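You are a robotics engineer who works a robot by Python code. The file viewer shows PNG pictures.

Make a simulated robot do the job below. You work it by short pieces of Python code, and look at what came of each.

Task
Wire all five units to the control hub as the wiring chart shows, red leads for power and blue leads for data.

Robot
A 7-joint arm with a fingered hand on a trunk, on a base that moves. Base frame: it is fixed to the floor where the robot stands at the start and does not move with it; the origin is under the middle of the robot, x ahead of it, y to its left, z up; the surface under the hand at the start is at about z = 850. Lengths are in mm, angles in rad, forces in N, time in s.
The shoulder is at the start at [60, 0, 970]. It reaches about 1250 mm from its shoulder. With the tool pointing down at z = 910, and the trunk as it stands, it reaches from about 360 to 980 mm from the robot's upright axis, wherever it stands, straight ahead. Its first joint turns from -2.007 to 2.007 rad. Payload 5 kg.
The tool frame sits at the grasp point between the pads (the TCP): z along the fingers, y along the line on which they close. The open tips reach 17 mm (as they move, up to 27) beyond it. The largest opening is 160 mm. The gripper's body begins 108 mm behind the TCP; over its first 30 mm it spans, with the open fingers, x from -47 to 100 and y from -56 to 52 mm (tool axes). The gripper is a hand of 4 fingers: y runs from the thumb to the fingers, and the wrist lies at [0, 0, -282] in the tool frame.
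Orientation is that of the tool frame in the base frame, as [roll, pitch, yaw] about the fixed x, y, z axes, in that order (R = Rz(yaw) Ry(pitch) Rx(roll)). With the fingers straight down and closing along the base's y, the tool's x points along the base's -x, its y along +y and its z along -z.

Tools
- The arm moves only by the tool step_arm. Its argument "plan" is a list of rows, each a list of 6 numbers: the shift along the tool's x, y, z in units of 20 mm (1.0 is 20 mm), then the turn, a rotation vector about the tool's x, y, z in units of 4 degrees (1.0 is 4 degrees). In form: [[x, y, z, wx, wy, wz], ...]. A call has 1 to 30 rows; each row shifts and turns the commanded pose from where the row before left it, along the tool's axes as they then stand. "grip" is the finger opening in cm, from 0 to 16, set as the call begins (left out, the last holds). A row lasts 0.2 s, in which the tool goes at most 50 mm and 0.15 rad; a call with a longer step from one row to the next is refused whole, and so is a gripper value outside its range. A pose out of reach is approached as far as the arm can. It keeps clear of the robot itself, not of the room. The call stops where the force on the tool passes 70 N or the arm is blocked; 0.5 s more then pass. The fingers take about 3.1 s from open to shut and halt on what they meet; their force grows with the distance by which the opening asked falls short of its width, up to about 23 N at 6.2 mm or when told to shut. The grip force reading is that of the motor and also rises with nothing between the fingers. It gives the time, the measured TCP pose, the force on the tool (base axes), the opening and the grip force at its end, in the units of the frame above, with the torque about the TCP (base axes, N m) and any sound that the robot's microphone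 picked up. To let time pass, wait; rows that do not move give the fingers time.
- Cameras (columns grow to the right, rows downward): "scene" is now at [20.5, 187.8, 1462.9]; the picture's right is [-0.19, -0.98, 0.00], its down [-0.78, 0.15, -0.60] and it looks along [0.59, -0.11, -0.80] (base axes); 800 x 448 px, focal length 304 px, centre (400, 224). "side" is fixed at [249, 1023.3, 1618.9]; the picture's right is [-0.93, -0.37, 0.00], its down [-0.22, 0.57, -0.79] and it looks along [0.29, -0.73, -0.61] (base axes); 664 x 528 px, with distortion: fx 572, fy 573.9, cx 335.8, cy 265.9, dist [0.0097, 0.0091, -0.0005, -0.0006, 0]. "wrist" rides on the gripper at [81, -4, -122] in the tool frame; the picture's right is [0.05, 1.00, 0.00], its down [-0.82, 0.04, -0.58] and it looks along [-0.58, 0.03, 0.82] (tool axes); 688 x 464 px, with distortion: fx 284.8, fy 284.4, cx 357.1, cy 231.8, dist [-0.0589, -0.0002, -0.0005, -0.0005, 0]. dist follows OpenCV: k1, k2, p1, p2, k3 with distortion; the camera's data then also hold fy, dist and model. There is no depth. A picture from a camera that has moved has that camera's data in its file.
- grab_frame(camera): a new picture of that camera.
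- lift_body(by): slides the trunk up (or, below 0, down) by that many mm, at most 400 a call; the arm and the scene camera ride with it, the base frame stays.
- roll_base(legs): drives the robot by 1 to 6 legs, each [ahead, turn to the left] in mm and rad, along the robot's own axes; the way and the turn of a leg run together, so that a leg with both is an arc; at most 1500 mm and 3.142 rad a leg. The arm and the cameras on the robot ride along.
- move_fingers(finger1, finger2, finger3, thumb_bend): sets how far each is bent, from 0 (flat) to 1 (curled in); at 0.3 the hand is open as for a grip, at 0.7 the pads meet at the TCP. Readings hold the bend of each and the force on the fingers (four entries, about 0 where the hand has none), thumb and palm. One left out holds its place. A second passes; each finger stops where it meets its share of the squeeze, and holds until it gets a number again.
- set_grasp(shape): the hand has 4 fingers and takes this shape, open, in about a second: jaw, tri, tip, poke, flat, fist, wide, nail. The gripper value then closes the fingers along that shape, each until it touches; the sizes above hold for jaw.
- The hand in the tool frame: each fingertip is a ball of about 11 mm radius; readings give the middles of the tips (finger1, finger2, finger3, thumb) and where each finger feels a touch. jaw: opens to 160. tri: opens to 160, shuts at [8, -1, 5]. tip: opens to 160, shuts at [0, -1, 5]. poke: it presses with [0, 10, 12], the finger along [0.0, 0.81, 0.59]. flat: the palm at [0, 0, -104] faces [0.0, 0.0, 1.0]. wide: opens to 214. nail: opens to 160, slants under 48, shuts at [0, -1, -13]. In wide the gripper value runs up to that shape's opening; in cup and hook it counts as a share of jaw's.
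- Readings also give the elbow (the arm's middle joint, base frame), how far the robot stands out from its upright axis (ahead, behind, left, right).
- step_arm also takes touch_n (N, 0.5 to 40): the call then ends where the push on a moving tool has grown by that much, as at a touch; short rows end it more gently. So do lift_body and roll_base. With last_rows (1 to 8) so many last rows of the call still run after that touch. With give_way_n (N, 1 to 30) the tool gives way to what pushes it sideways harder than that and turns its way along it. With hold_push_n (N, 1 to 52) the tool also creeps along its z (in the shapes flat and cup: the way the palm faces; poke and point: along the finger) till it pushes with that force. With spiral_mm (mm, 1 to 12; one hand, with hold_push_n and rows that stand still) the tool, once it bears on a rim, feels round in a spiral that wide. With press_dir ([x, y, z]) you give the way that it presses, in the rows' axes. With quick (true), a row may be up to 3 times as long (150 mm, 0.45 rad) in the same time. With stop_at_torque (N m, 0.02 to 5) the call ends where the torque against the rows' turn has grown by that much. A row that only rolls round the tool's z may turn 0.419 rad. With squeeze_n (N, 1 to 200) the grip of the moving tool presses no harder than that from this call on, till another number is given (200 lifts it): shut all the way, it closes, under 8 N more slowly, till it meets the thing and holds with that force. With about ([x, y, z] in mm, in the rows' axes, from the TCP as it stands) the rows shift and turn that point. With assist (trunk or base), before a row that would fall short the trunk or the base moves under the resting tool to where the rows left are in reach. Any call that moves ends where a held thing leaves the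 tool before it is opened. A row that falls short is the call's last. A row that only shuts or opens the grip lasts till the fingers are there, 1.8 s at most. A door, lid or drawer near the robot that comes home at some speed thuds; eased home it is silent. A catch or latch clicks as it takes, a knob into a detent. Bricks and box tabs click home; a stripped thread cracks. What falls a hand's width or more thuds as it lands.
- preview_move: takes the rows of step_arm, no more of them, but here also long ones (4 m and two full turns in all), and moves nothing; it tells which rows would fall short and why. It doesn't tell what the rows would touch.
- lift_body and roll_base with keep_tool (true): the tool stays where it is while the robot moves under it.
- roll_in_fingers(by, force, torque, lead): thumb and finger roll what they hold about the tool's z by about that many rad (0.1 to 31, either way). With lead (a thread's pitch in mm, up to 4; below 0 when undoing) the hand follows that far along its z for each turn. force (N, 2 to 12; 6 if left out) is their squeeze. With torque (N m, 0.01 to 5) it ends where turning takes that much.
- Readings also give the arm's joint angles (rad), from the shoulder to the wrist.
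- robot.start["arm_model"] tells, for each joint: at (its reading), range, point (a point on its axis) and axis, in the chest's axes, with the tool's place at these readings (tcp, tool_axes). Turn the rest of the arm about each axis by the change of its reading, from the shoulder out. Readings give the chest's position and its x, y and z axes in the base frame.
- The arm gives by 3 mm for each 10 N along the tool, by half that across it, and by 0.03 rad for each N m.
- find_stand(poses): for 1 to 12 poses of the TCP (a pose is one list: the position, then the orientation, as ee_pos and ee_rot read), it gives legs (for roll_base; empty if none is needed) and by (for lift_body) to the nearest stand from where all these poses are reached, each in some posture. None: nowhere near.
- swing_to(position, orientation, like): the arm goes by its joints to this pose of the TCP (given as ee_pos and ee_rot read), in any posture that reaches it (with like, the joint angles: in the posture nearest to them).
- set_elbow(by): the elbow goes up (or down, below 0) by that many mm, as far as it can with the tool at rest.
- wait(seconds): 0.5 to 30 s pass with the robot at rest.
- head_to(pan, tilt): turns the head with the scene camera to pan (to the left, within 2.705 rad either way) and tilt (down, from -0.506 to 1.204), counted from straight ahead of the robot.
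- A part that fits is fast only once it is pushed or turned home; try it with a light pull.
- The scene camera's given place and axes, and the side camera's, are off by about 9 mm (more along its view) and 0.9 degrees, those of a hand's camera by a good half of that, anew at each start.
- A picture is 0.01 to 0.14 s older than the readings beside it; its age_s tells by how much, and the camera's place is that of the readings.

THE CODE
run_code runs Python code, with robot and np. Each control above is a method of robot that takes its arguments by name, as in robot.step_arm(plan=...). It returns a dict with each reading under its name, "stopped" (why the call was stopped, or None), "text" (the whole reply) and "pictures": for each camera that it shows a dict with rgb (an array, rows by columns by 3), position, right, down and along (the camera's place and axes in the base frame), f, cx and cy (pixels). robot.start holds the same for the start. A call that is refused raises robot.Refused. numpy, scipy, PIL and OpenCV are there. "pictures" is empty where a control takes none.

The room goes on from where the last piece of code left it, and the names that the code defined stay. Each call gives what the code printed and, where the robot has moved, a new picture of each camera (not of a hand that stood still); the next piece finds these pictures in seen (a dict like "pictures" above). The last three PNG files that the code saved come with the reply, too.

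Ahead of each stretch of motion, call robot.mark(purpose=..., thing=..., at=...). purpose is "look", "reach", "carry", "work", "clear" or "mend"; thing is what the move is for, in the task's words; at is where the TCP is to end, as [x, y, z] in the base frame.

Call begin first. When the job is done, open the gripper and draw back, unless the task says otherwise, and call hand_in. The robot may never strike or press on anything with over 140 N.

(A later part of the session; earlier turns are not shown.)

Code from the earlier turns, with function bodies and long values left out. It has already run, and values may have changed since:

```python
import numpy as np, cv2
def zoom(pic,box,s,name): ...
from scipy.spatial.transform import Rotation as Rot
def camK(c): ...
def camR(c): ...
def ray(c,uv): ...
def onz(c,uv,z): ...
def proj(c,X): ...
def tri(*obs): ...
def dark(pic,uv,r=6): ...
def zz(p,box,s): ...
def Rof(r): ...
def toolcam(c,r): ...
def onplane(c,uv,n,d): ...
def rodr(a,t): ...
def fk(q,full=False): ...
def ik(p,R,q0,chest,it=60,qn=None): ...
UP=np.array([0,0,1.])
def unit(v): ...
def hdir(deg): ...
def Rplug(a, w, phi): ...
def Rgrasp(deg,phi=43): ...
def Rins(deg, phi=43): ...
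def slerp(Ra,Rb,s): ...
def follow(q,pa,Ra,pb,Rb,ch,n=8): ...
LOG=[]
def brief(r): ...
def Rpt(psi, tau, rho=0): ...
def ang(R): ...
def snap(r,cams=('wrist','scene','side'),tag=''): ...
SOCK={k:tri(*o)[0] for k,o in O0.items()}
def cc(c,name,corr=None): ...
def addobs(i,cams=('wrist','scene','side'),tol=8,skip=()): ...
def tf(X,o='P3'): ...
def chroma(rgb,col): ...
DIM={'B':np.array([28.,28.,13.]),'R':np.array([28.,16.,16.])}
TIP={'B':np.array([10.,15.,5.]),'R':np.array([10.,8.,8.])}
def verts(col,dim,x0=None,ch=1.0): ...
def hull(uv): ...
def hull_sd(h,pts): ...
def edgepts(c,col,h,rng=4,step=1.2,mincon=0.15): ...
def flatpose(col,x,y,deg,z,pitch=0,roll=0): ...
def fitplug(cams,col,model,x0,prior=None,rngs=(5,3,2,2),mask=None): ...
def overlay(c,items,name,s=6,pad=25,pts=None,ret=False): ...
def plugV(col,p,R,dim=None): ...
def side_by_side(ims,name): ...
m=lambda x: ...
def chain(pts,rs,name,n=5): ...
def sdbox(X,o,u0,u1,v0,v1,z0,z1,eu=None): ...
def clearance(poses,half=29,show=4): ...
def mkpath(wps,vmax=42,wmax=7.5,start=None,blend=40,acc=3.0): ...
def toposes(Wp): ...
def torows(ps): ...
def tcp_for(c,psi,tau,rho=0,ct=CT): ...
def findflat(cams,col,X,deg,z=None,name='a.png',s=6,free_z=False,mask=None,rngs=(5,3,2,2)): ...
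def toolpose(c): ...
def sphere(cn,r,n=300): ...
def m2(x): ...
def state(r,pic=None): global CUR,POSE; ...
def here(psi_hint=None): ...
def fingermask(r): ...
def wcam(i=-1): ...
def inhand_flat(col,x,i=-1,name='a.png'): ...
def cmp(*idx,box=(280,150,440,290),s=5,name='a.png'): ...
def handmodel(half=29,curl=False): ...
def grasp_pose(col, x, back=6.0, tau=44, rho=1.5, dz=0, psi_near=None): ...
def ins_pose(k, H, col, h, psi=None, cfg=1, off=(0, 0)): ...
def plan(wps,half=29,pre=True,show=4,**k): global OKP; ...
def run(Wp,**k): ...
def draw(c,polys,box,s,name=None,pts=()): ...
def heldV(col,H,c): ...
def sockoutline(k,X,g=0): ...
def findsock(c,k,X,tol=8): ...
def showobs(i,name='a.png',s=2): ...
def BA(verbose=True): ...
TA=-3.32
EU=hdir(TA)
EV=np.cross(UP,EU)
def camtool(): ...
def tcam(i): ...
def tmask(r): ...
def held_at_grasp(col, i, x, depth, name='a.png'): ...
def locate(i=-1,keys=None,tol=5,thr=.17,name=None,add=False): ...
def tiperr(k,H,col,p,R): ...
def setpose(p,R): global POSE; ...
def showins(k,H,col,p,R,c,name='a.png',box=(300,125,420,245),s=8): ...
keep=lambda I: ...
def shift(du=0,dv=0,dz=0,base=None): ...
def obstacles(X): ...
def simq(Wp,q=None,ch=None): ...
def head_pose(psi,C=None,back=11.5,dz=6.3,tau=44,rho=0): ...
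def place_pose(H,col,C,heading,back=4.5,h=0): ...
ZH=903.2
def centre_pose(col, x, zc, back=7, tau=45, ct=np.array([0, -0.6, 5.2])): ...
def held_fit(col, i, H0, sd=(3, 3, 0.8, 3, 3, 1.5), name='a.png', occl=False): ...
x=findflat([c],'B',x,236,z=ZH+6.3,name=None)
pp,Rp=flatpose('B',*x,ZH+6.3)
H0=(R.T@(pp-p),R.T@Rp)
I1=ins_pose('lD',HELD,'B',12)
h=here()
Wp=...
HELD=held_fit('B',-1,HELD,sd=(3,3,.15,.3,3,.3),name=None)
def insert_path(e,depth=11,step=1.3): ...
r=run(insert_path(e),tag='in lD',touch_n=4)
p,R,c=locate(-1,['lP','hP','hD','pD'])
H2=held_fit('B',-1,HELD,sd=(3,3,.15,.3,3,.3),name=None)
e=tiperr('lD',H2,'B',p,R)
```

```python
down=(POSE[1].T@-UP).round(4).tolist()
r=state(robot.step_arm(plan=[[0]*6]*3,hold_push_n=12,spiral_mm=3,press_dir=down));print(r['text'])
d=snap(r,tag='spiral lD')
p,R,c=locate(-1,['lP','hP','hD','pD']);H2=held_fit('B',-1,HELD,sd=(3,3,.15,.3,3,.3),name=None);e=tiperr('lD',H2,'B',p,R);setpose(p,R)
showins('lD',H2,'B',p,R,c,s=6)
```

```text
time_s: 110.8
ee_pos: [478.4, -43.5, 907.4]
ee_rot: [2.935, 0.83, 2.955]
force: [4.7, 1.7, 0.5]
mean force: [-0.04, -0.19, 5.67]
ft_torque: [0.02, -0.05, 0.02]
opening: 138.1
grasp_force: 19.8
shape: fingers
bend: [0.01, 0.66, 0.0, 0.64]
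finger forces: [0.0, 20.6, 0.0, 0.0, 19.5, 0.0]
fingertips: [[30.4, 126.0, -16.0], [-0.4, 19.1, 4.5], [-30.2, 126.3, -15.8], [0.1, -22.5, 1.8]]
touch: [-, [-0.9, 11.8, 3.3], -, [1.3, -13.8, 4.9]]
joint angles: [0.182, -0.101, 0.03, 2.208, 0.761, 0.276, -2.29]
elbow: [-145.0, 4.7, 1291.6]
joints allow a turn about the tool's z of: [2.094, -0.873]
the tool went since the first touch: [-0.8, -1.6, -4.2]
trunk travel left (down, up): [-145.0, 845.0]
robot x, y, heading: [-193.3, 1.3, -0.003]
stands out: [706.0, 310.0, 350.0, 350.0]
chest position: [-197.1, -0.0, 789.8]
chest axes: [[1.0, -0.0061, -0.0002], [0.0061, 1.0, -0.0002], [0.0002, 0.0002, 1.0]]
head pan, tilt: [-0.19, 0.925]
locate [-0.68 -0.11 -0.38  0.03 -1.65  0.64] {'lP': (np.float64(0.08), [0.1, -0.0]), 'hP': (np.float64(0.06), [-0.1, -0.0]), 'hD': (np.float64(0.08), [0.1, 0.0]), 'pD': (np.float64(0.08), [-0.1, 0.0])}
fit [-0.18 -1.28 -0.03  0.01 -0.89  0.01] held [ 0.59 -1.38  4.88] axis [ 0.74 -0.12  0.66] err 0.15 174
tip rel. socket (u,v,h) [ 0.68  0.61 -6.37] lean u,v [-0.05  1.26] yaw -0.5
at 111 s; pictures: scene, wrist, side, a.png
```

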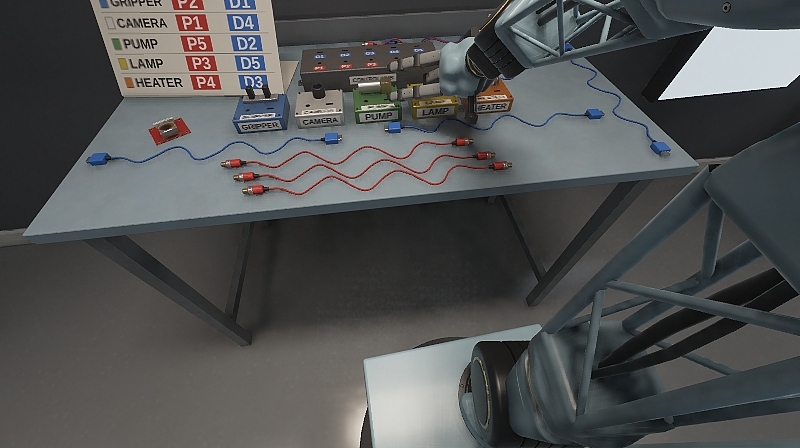

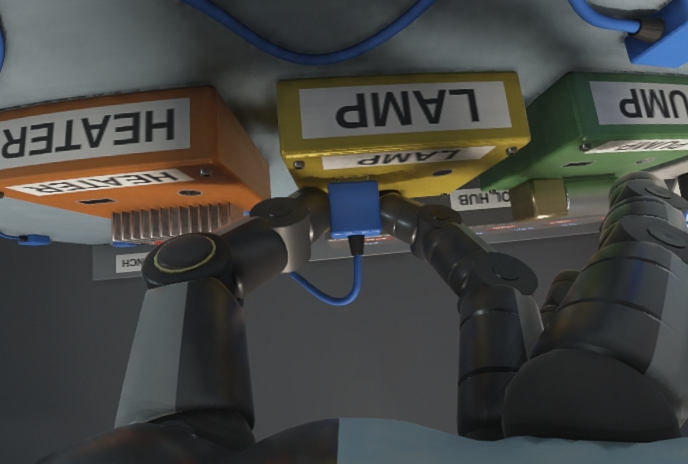

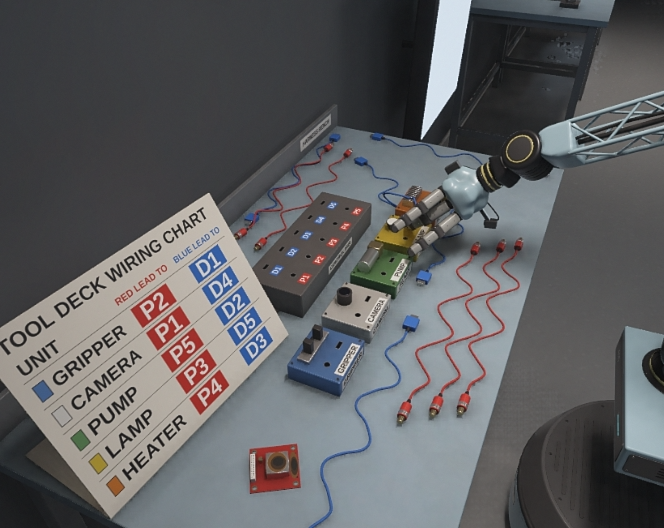

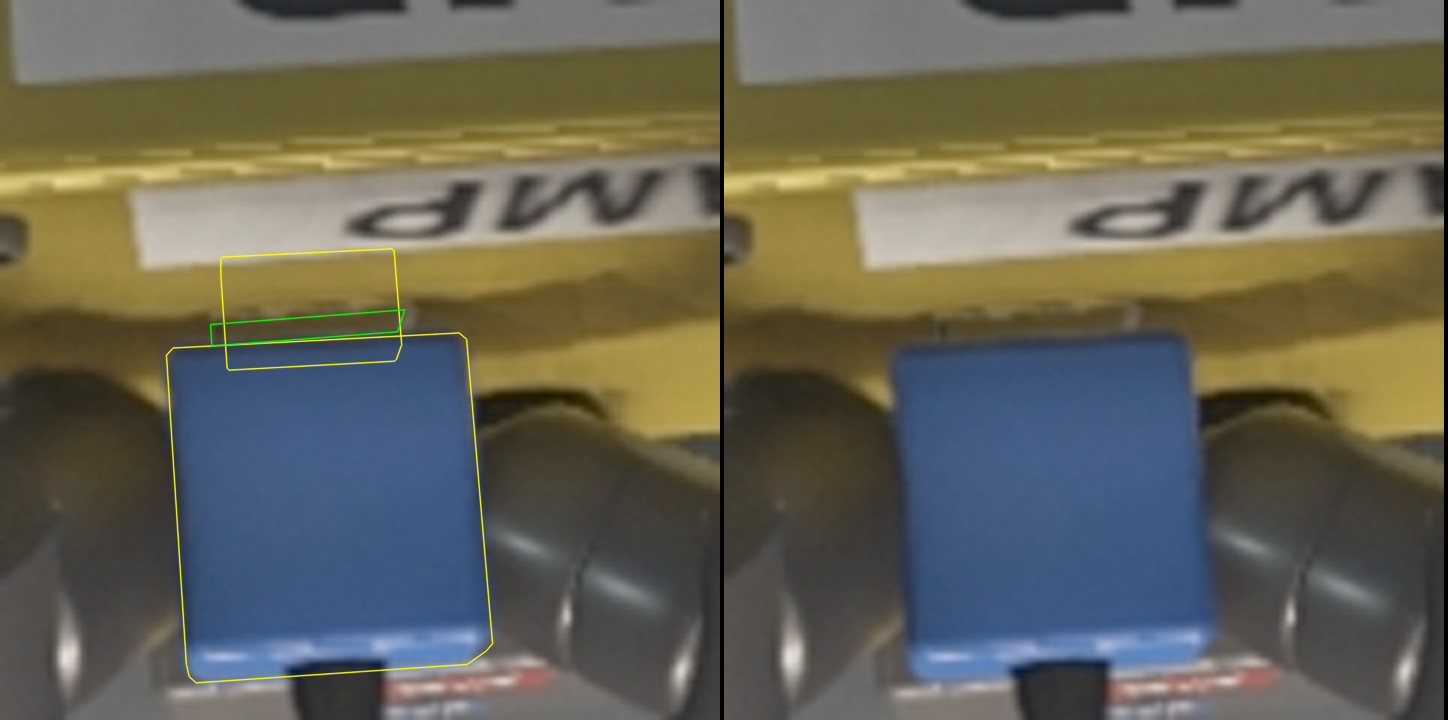

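```python
def snd(r): return [l for l in r['text'].split('\n') if 'sound' in l.lower() or 'click' in l.lower()]
Wp=np.array([here()]+[shift(.6,.2,-z) for z in np.arange(.8,9,.8)])
r=run(Wp,tag='push lD',touch_n=14);print(r.get('touch'),snd(r))
p,R,c=locate(-1,['lP','hP','hD','pD']);H2=held_fit('B',-1,H2,sd=(3,3,.15,.3,3,.3),name=None);e=tiperr('lD',H2,'B',p,R);setpose(p,R)
showins('lD',H2,'B',p,R,c,s=6)
```

```text
t 113.1 stop stopped in row 9: the force on the tool changed by as much as was asked; the commanded pose now lies on the row's line, as far along as the tool got pos [478.7 -43.6 907.3] psi/tau/roll [ -1.8 -48.1   7.8] F [2.  1.4 1.7] open 138.0 gf 20.9
  bend [0.01, 0.66, 0.0, 0.64] ff [0.1, 21.2, 0.0, 0.1, 19.8, 0.0] tips [-0.4, 19.1, 4.5] [0.1, -22.5, 1.8] q [ 0.18 -0.1   0.03  2.21  0.76  0.27 -2.3 ]
  miss [ 0.11 -1.21  7.91  0.25 -0.13 -0.28]
[None, [0.1, 11.8, 3.8], None, [0.9, -13.6, 3.9]] []
locate [ 0.98  0.54 -0.7  -0.51  0.08  1.11] {'lP': (np.float64(0.07), [-0.0, -0.0]), 'hP': (np.float64(0.05), [0.0, -0.0]), 'hD': (np.float64(0.07), [-0.0, 0.0]), 'pD': (np.float64(0.08), [0.0, 0.0])}
fit [-0.09 -0.09 -0.02 -0.   -0.25  0.  ] held [ 0.52 -1.28  4.84] axis [ 0.74 -0.11  0.66] err 0.16 174
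tip rel. socket (u,v,h) [ 0.87  0.6  -6.37] lean u,v [0.1  1.29] yaw -0.3
at 113 s; pictures: scene, wrist, side, a.png
```

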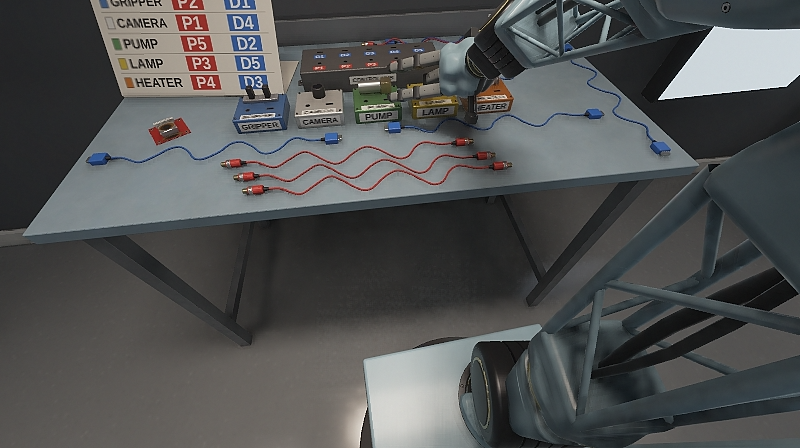

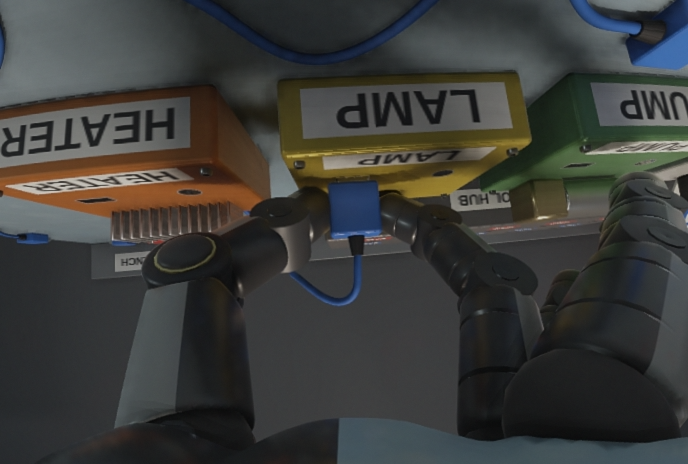

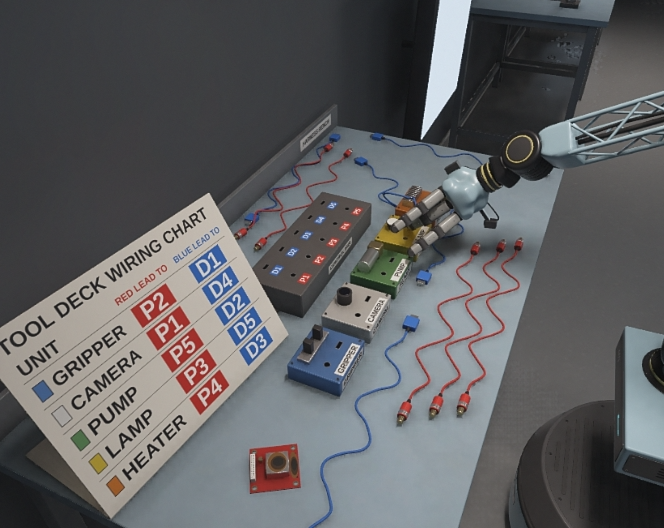

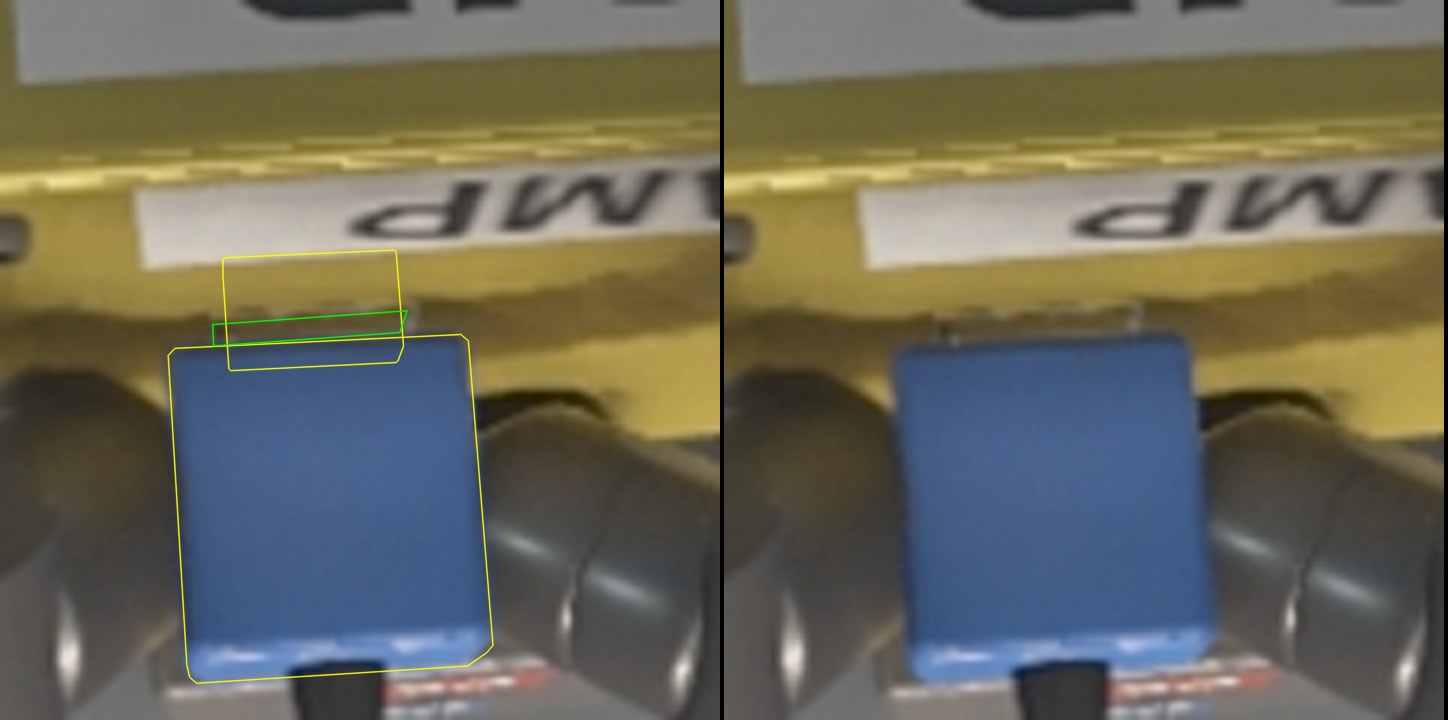

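```python
down=(POSE[1].T@-UP).round(4).tolist()
r=state(robot.step_arm(plan=[[0]*6]*6,hold_push_n=18,press_dir=down));print(r['text'])
d=snap(r,tag='hold lD')
p,R,c=locate(-1,['lP','hP','hD','pD']);H2=held_fit('B',-1,H2,sd=(3,3,.15,.3,3,.3),name=None);e=tiperr('lD',H2,'B',p,R);setpose(p,R)
print('nail z',(p+R@np.array([8,-25.5,17]))[2])
showins('lD',H2,'B',p,R,c,s=6)
```

```text
time_s: 114.5
ee_pos: [478.5, -45.1, 906.1]
ee_rot: [2.945, 0.842, 2.967]
force: [5.9, 3.5, 18.5]
mean force: [5.01, 2.86, 15.04]
ft_torque: [-0.13, -0.17, 0.08]
opening: 137.2
grasp_force: 26.3
shape: fingers
bend: [0.01, 0.66, 0.0, 0.64]
finger forces: [0.0, 23.2, 0.0, 0.0, 28.9, 0.1]
fingertips: [[30.4, 126.0, -16.0], [-0.4, 19.1, 4.5], [-30.2, 126.3, -15.8], [1.0, -21.8, 2.8]]
touch: [-, [0.1, 12.7, 3.8], -, [3.6, -16.5, 8.2]]
joint angles: [0.166, -0.101, 0.016, 2.215, 0.798, 0.26, -2.337]
elbow: [-143.0, 2.9, 1288.7]
joints allow a turn about the tool's z of: [2.443, -0.698]
trunk travel left (down, up): [-146.0, 844.0]
robot x, y, heading: [-193.3, 1.3, -0.003]
stands out: [706.0, 310.0, 350.0, 350.0]
chest position: [-197.6, -0.0, 790.0]
chest axes: [[1.0, -0.006, 0.0005], [0.006, 1.0, -0.0003], [-0.0005, 0.0003, 1.0]]
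head pan, tilt: [-0.19, 0.925]
locate [ 0.09  0.39 -0.72 -0.32  1.11  2.53] {'lP': (np.float64(0.06), [0.0, 0.1]), 'hP': (np.float64(0.05), [-0.1, -0.1]), 'hD': (np.float64(0.06), [0.0, 0.0]), 'pD': (np.float64(0.08), [0.0, -0.0])}
fit [-0.54 -0.6  -0.04  0.   -0.22 -0.03] held [ 0.13 -0.62  4.56] axis [ 0.74 -0.11  0.66] err 0.18 174
tip rel. socket (u,v,h) [ 0.96  0.58 -6.39] lean u,v [0.54 1.28] yaw -0.2
nail z 886.6797062261737
at 115 s; pictures: scene, wrist, side, a.png
```

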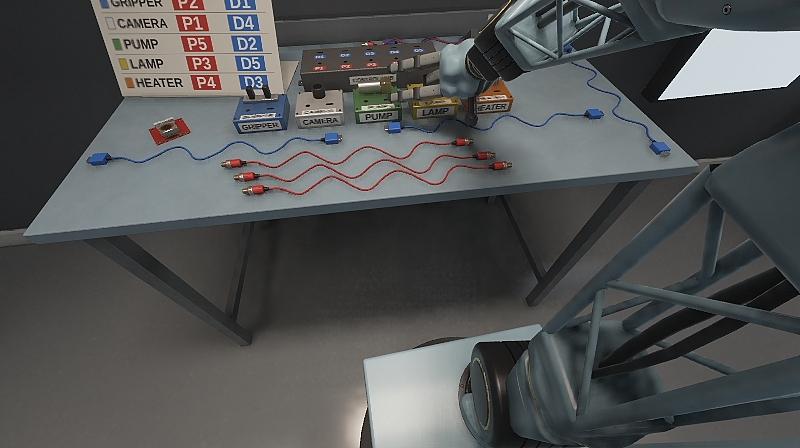

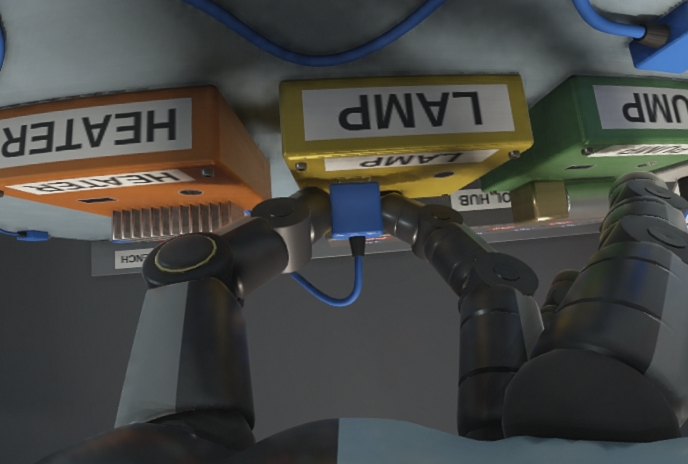

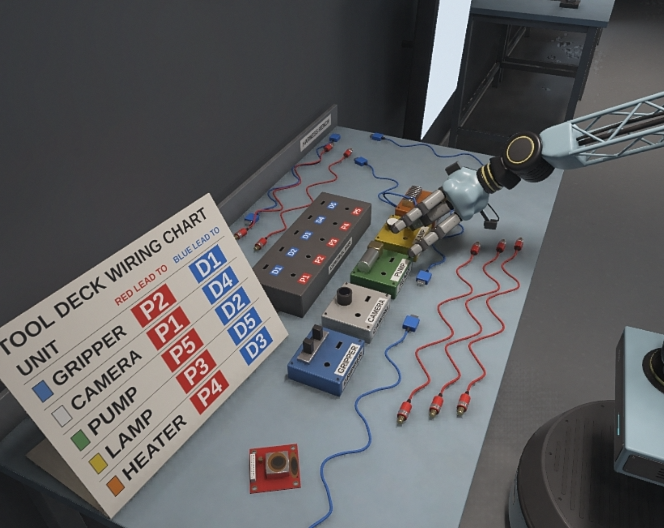

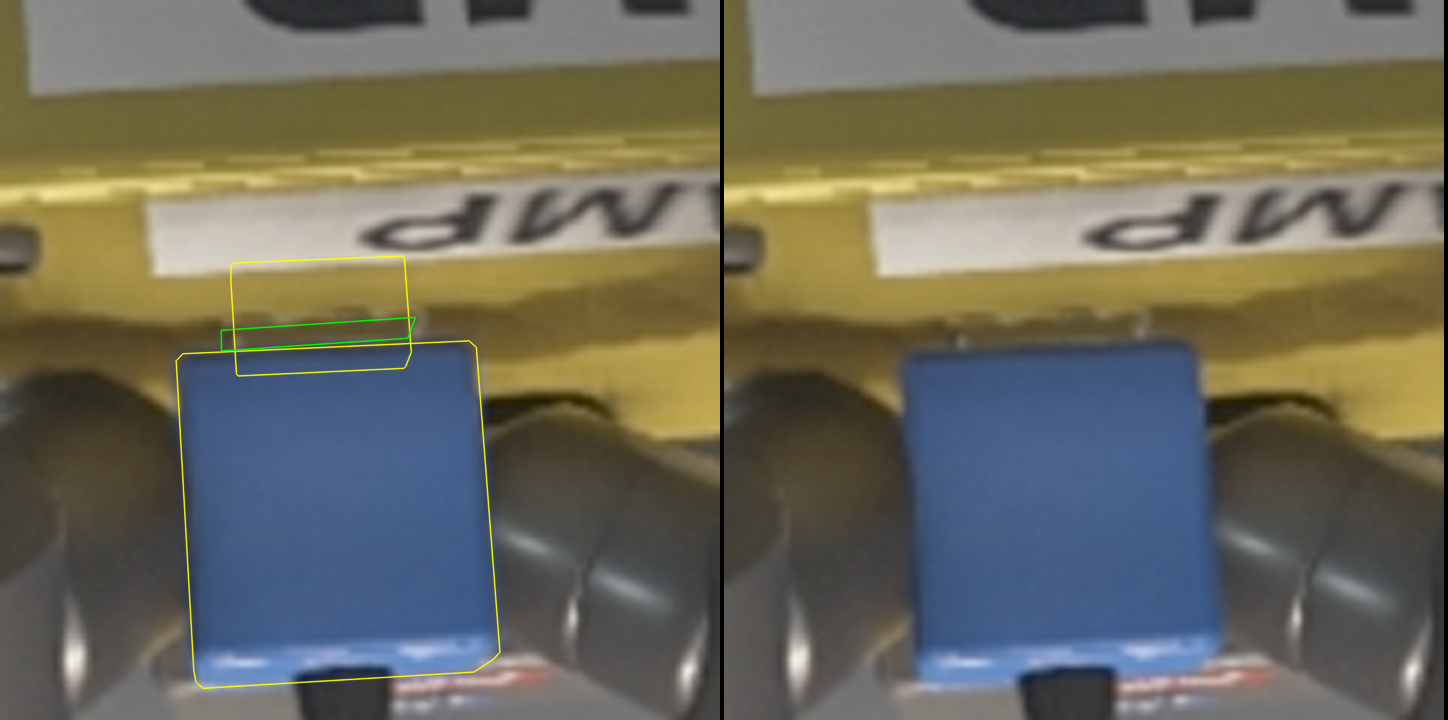

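```python
robot.mark(purpose='work',thing='blue lead into lamp',at=[478,-44,908])
h=here()
r=run(np.array([h,h+[1.2,.7,3.6,0,0,0]]),pics=False)
r=state(robot.step_arm(plan=[[0]*6]*2,grip=3.2));brief(r)
d=snap(r,tag='let go lD')
p,R,c=locate(-1,['lP','hP','hD','pD']);setpose(p,R)
H3=held_fit('B',-1,H2,sd=(30,30,.05,.3,30,.3),name=None);e=tiperr('lD',H3,'B',p,R)
showins('lD',H3,'B',p,R,c,s=6)
```

```text
t 115.3 stop None pos [478.8 -44.8 906.3] psi/tau/roll [ -1.6 -48.4   7.6] F [1.2 0.5 8.4] open 137.6 gf 23.8
  bend [0.01, 0.66, 0.0, 0.64] ff [0.0, 21.5, 0.0, 0.1, 25.6, 0.0] tips [-0.4, 19.1, 4.5] [1.0, -21.8, 2.8] q [ 0.17 -0.1   0.02  2.21  0.77  0.27 -2.3 ]
  miss [-1.25 -0.96 -4.16 -0.03  0.36  0.12]
t 116.8 stop None pos [478.7 -43.7 906.8] psi/tau/roll [ -1.6 -48.3   7.6] F [1.55 0.93 7.41] open 32.4 gf 0.1
  bend [0.01, 0.64, 0.0, 0.62] ff [0.1, 0.0, 0.1, 0.1, 8.2, 0.0] tips [-0.1, 23.3, 5.5] [0.6, -25.3, 3.1] q [ 0.17 -0.1   0.02  2.21  0.76  0.27 -2.3 ]
locate [ 0.44 -0.37 -0.94  0.51  1.14  0.43] {'lP': (np.float64(0.08), [-0.1, 0.1]), 'hP': (np.float64(0.06), [0.0, -0.1]), 'hD': (np.float64(0.07), [-0.0, 0.0]), 'pD': (np.float64(0.08), [0.1, -0.0])}
fit [-0.13 -0.1  -0.    0.03  3.78 -0.02] held [ 0.04 -0.51  4.49] axis [ 0.73 -0.17  0.66] err 0.15 174
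tip rel. socket (u,v,h) [ 1.08  0.44 -6.39] lean u,v [ 0.02 -2.47] yaw -0.2
at 117 s; pictures: scene, wrist, side, a.png
```

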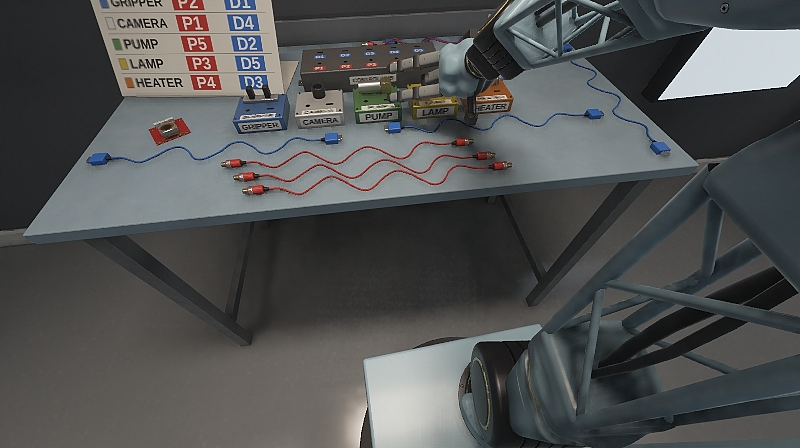

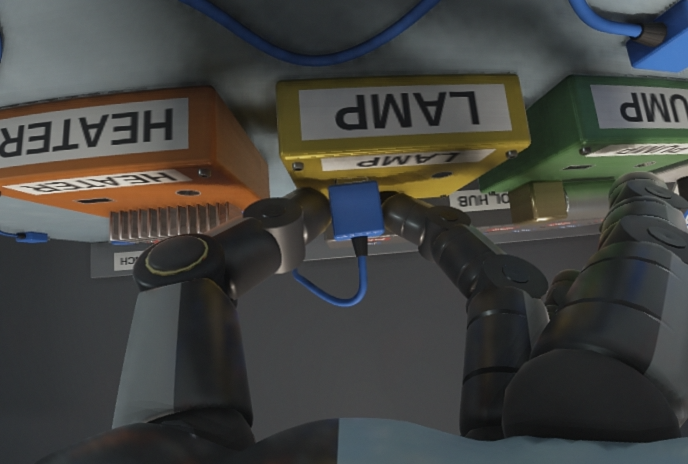

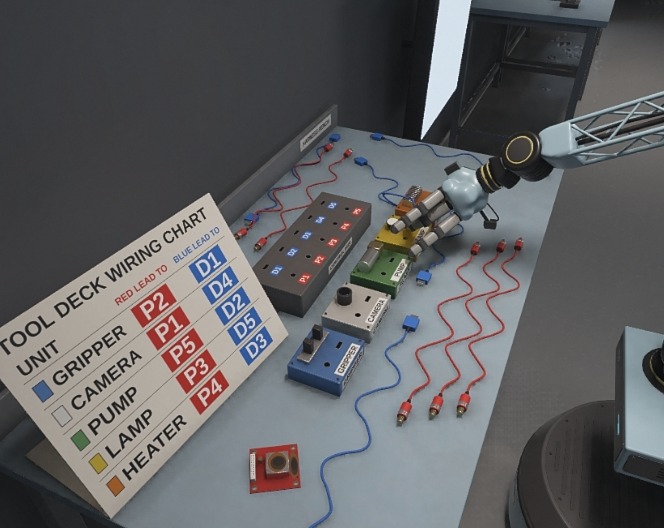

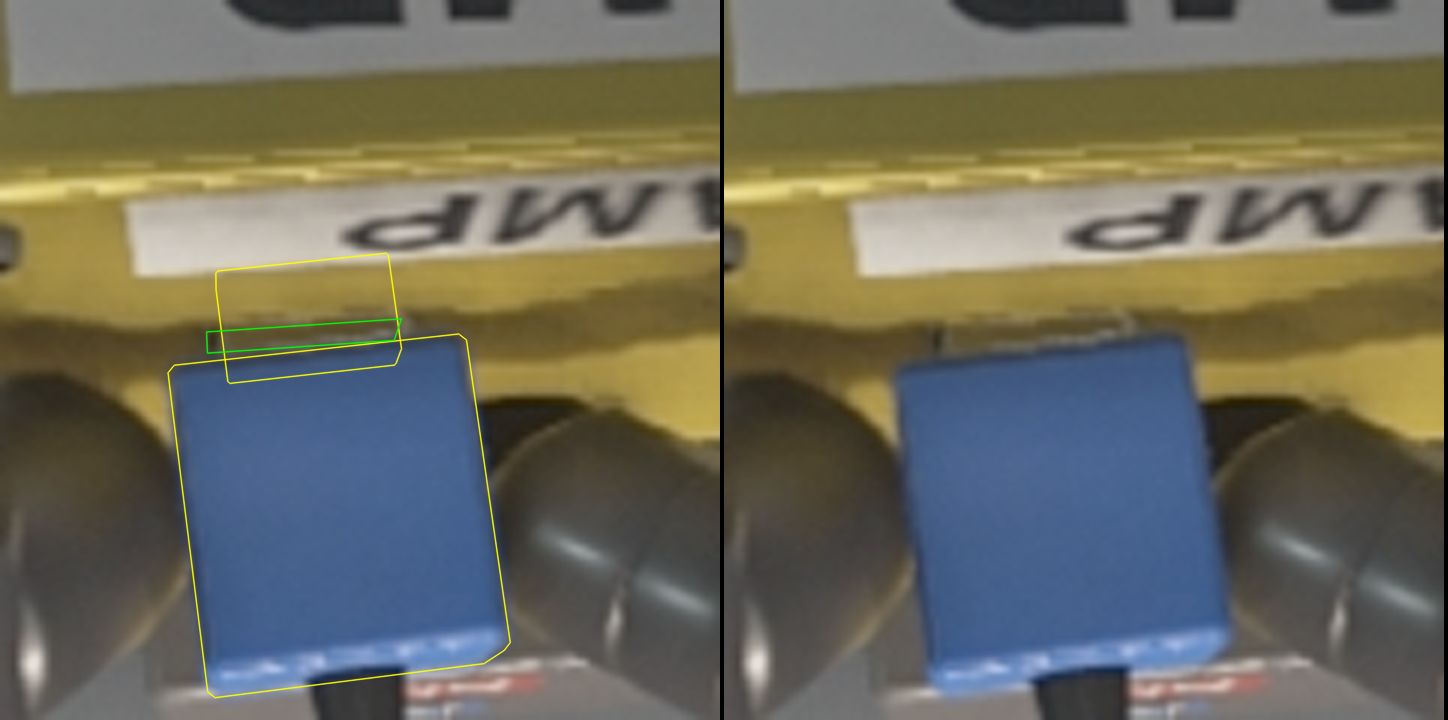

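```python
# pinch line 21 mm above the plug's front face
cen=SOCK['lD']+np.r_[0,0,-6.4+9+21]+1.0*EU+1.0*EV
G=tcp_for(cen,TA+2,-44,2.2,ct=np.array([0,-1,5.]));print(G-here());clearance(toposes([G]),27,4)
G=G+[0,0,1.5,0,0,0]
Wp=plan([G],27,vmax=4,wmax=2.5,acc=1.5)
r=run(Wp,tag='up lD')
p,R,c=locate(-1,['lP','hP','hD','pD']);setpose(p,R);print(here()-G)
cmp(-2,-1)
```

```text
[-0.23  0.32  7.68  0.3   4.23 -5.39]
clear: unit l/nail 7.9@0, unit p/f1 10.0@0, unit l/thumb 10.8@0, head/f2 13.3@0
clear: unit l/nail -2.0@0, unit l/thumb 0.7@0, unit l/f2 8.5@0, unit h/thumb 11.0@0
4 rows; every row is in reach
t 118.1 stop None pos [478.4 -44.5 912.4] psi/tau/roll [ -1.6 -43.6   2.5] F [0.6 0.  0.3] open 32.5 gf 0.0
  bend [0.01, 0.64, 0.0, 0.62] ff [0.0, 0.2, 0.0, 0.0, 0.0, 0.1] tips [0.2, 23.6, 4.6] [-0.3, -26.5, 3.1] q [ 0.28 -0.09  0.16  2.15  0.34  0.35 -1.92]
  miss [ 1.2  -2.31 -4.53 -0.27  0.37  0.25]
locate [ 0.28  0.66 -1.81 -0.45 -0.21  1.45] {'lP': (np.float64(0.07), [-0.0, -0.1]), 'hP': (np.float64(0.06), [0.0, 0.0]), 'hD': (np.float64(0.07), [-0.0, -0.0]), 'pD': (np.float64(0.09), [0.0, 0.1])}
[-0.43 -2.07 -3.48 -0.3   0.35  0.33]
at 118 s; pictures: scene, wrist, side, a.png
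```

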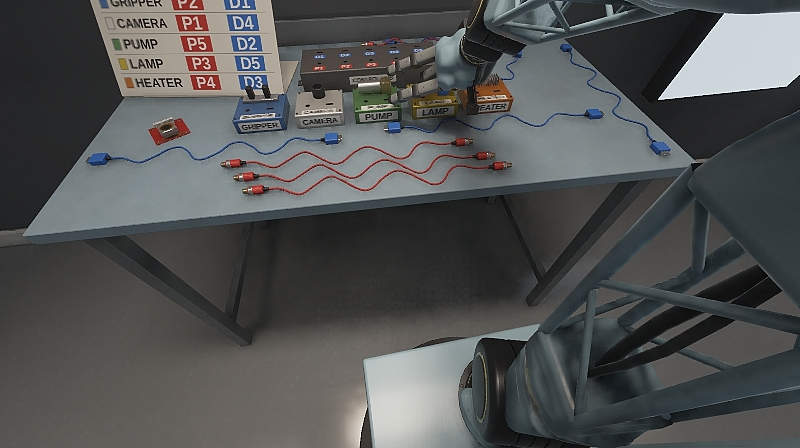

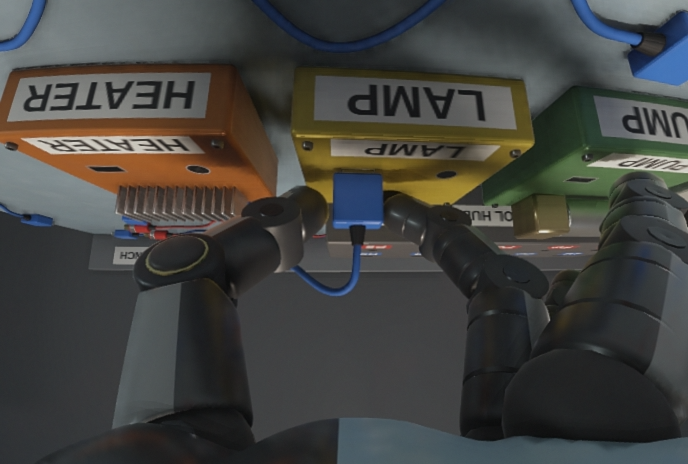

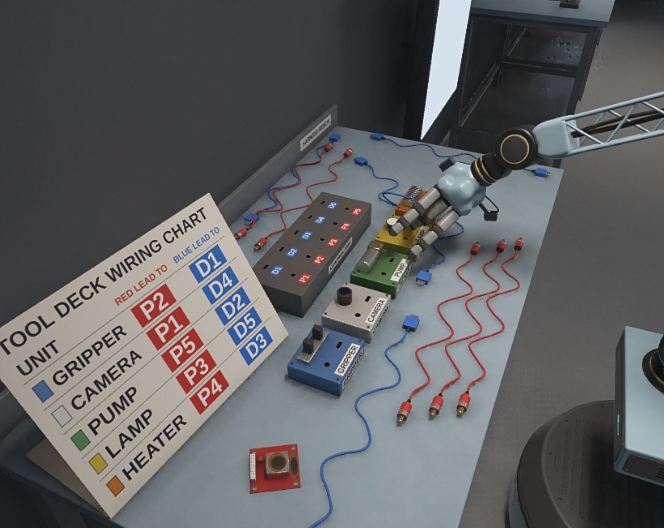

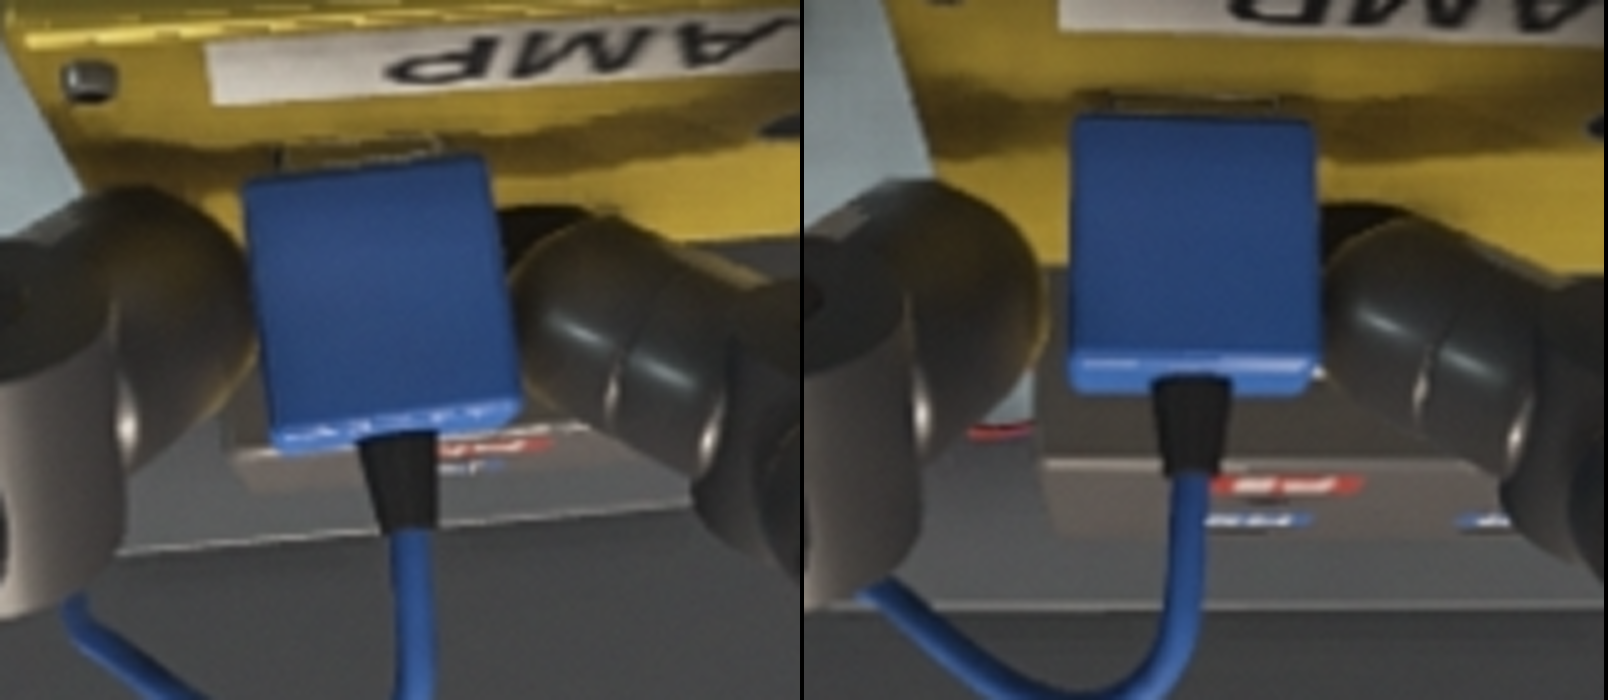

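```python
h=here();r=run(np.array([h,shift(.3,1.0,1.2)]),pics=False)
r=state(robot.step_arm(plan=[[0]*6]*5,grip=0));brief(r)
d=snap(r,cams=('wrist',),tag='regrip lD')
p,R,c=locate(-1,['lP','hP','hD','pD']);setpose(p,R)
def standing(k,col,p,R,depth=6.4):
    a=-UP;Rp=np.array([a,-EV,np.cross(a,-EV)]).T;cen=SOCK[k]+UP*(TIP[col][0]+DIM[col][0]/2-depth)
    return R.T@(cen-p),R.T@Rp
H3=held_fit('B',-1,standing('lD','B',p,R),sd=(30,30,.05,.3,30,.3),name=None);e=tiperr('lD',H3,'B',p,R)
Wp=np.array([here()]+[shift(0,0,-z) for z in np.arange(1,13,1.)])
r=run(Wp,tag='push lD',touch_n=25);print(r.get('touch'),snd(r))
p,R,c=locate(-1,['lP','hP','hD','pD']);H3=held_fit('B',-1,H3,sd=(30,30,.05,.3,30,.3),name=None);e=tiperr('lD',H3,'B',p,R);setpose(p,R)
showins('lD',H3,'B',p,R,c,s=6)
```

```text
t 118.9 stop None pos [478.5 -43.3 913. ] psi/tau/roll [ -1.6 -43.6   2.5] F [ 0.1 -0.5  0.1] open 31.7 gf 0.0
  bend [0.0, 0.64, 0.0, 0.62] ff [0.0, 0.1, 0.0, 0.1, 0.0, 0.1] tips [0.2, 23.6, 4.6] [-0.3, -25.9, 2.7] q [ 0.28 -0.1   0.17  2.14  0.33  0.35 -1.91]
  miss [ 1.28 -1.64 -0.54  0.01  0.02 -0.04]
t 120.6 stop None pos [479.1 -43.1 912.1] psi/tau/roll [ -1.6 -43.6   2.6] F [ 0.62 -0.37 -0.11] open 22.5 gf 23.3
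  bend [0.2, 0.65, 0.2, 0.64] ff [1.1, 19.3, 0.1, 0.0, 19.8, 0.1] tips [0.1, 19.3, 5.9] [0.1, -23.5, 3.6] q [ 0.28 -0.09  0.17  2.14  0.33  0.35 -1.91]
locate [ 1.68 -0.03 -1.41  0.21  0.66  0.48] {'lP': (np.float64(0.07), [0.0, -0.0]), 'hP': (np.float64(0.06), [0.0, 0.1]), 'hD': (np.float64(0.06), [-0.0, -0.1])}
fit [-0.   -0.35 -0.01  0.04  0.27 -0.04] held [ 4.6  -0.87  8.12] axis [ 0.69 -0.05  0.72] err 0.24 175
tip rel. socket (u,v,h) [-0.    0.24 -6.4 ] lean u,v [-0.04 -0.27] yaw -0.0
t 123.3 stop None pos [477.6 -43.1 910.4] psi/tau/roll [ -1.6 -44.1   3.4] F [ 3.4 -6.7 20.2] open 22.5 gf 23.2
  bend [0.22, 0.66, 0.22, 0.64] ff [8.1, 19.8, 0.0, 0.0, 23.5, 0.0] tips [0.5, 19.3, 4.2] [0.1, -23.5, 3.6] q [ 0.27 -0.09  0.15  2.15  0.38  0.34 -1.95]
  miss [-0.58  0.81  9.95 -0.1  -0.53  0.91]
[[35.7, 106.3, 7.5], [0.5, 13.3, 5.1], None, [0.0, -13.2, 4.4]] []
locate [-0.24  0.55 -0.24 -0.38 -0.1  -1.27] {'lP': (np.float64(0.05), [0.0, -0.0]), 'hP': (np.float64(0.05), [-0.0, 0.0]), 'hD': (np.float64(0.07), [-0.0, -0.0])}
fit [-0.57  0.26 -0.01  0.06  0.81  0.  ] held [ 4.2  -1.1   7.69] axis [ 0.69 -0.06  0.72] err 0.19 175
tip rel. socket (u,v,h) [-0.44  0.61 -7.22] lean u,v [ 0.49 -0.24] yaw -0.2
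at 123 s; pictures: scene, wrist, side, a.png
```

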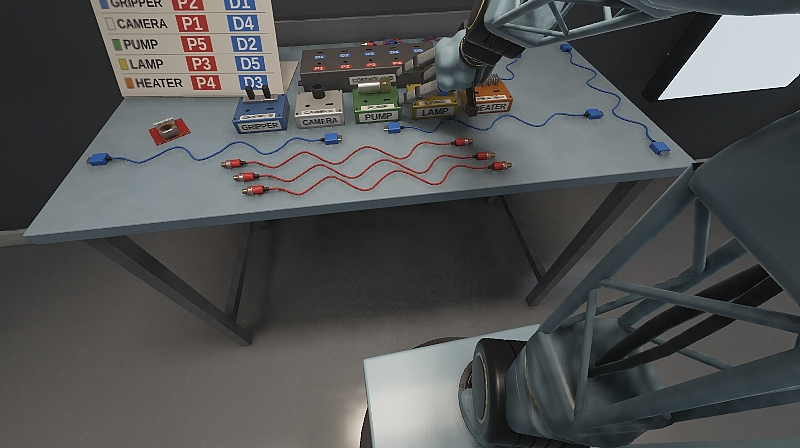

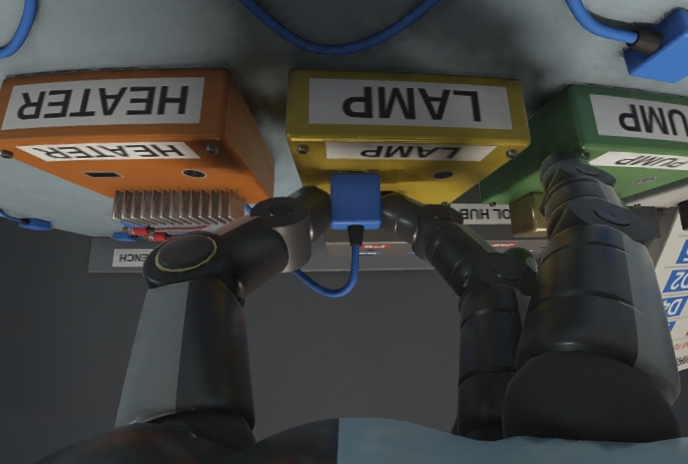

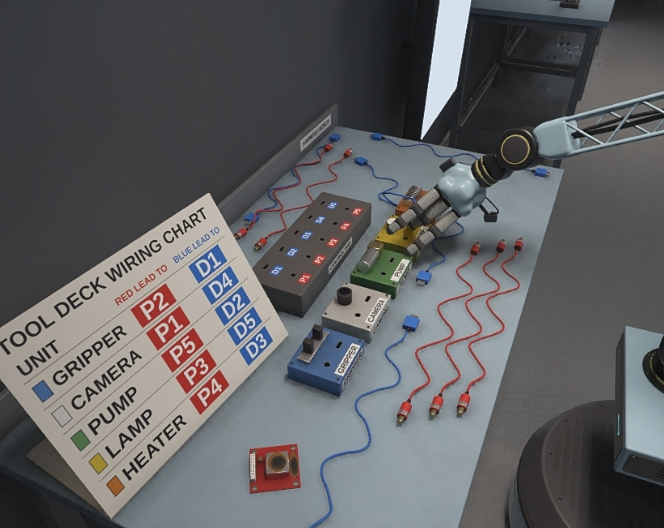

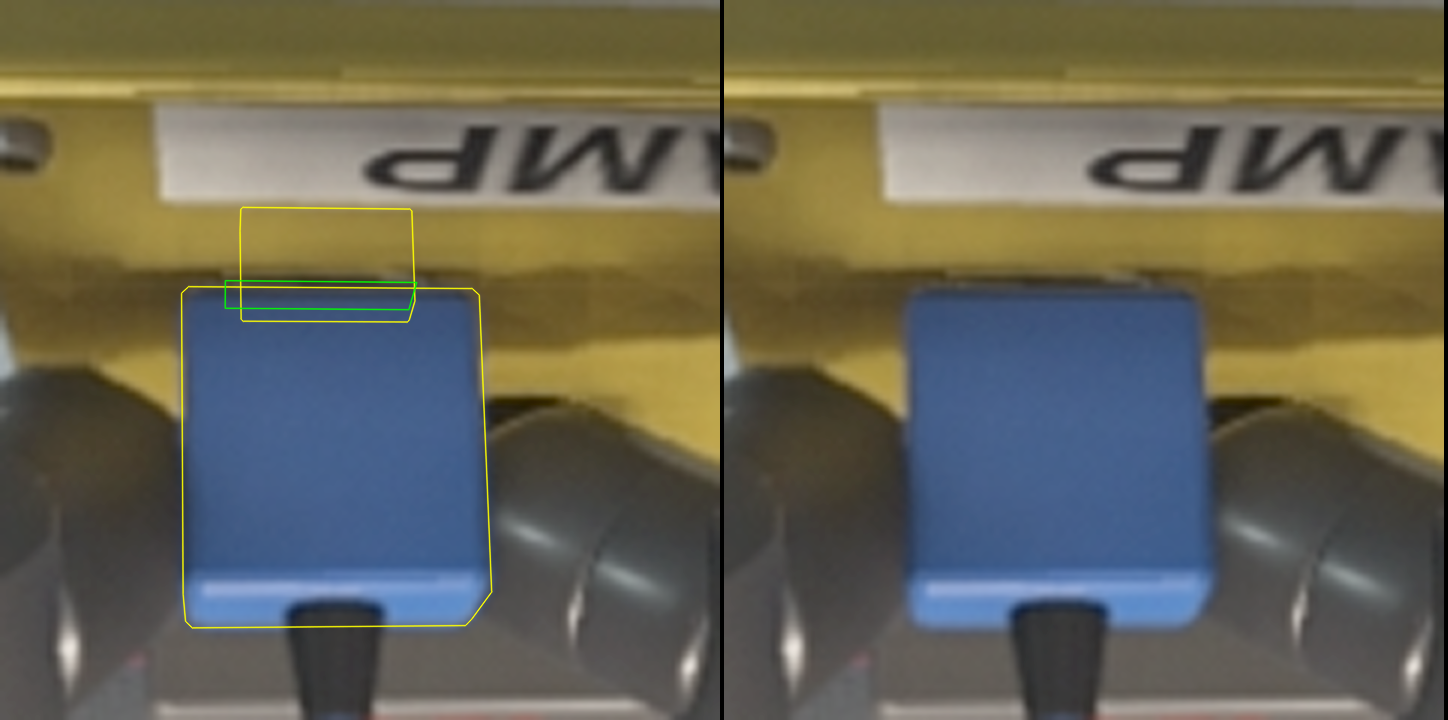

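```python
r=state(robot.move_fingers(finger1=0,finger3=0));brief(r);print(r.get('touch'),snd(r))
d=snap(r,tag='push lD 2')
p,R,c=locate(-1,['lP','hP','hD','pD']);H3=held_fit('B',-1,H3,sd=(30,30,.05,.3,30,.3),name=None);e=tiperr('lD',H3,'B',p,R);setpose(p,R)
showins('lD',H3,'B',p,R,c,s=6)
```

```text
t 124.2 stop None pos [478.4 -42.8 908.6] psi/tau/roll [ -1.4 -44.1   2.5] F [ 3.35 -5.14 16.49] open 135.2 gf 21.8
  bend [0.02, 0.66, 0.1, 0.64] ff [0.0, 20.4, 0.0, 0.1, 23.7, 0.0] tips [0.5, 19.3, 4.2] [0.1, -23.5, 3.6] q [ 0.28 -0.09  0.16  2.16  0.34  0.33 -1.92]
[None, [-0.5, 13.0, 5.5], None, [-0.1, -12.5, 4.1]] []
locate [-0.65  1.25  0.16 -0.99 -0.97 -0.05] {'lP': (np.float64(0.09), [0.1, -0.2]), 'hP': (np.float64(0.05), [-0.0, 0.0]), 'hD': (np.float64(0.07), [0.0, -0.0]), 'pD': (np.float64(0.09), [-0.0, 0.1])}
fit [ 0.   -0.17 -1.91 -0.02 -0.66 -0.01] held [ 2.82 -1.    9.02] axis [ 0.69 -0.05  0.72] err 0.13 172
tip rel. socket (u,v,h) [ 1.37  0.62 -9.28] lean u,v [ 0.58 -0.56] yaw -0.1
at 124 s; pictures: scene, wrist, side, a.png
```

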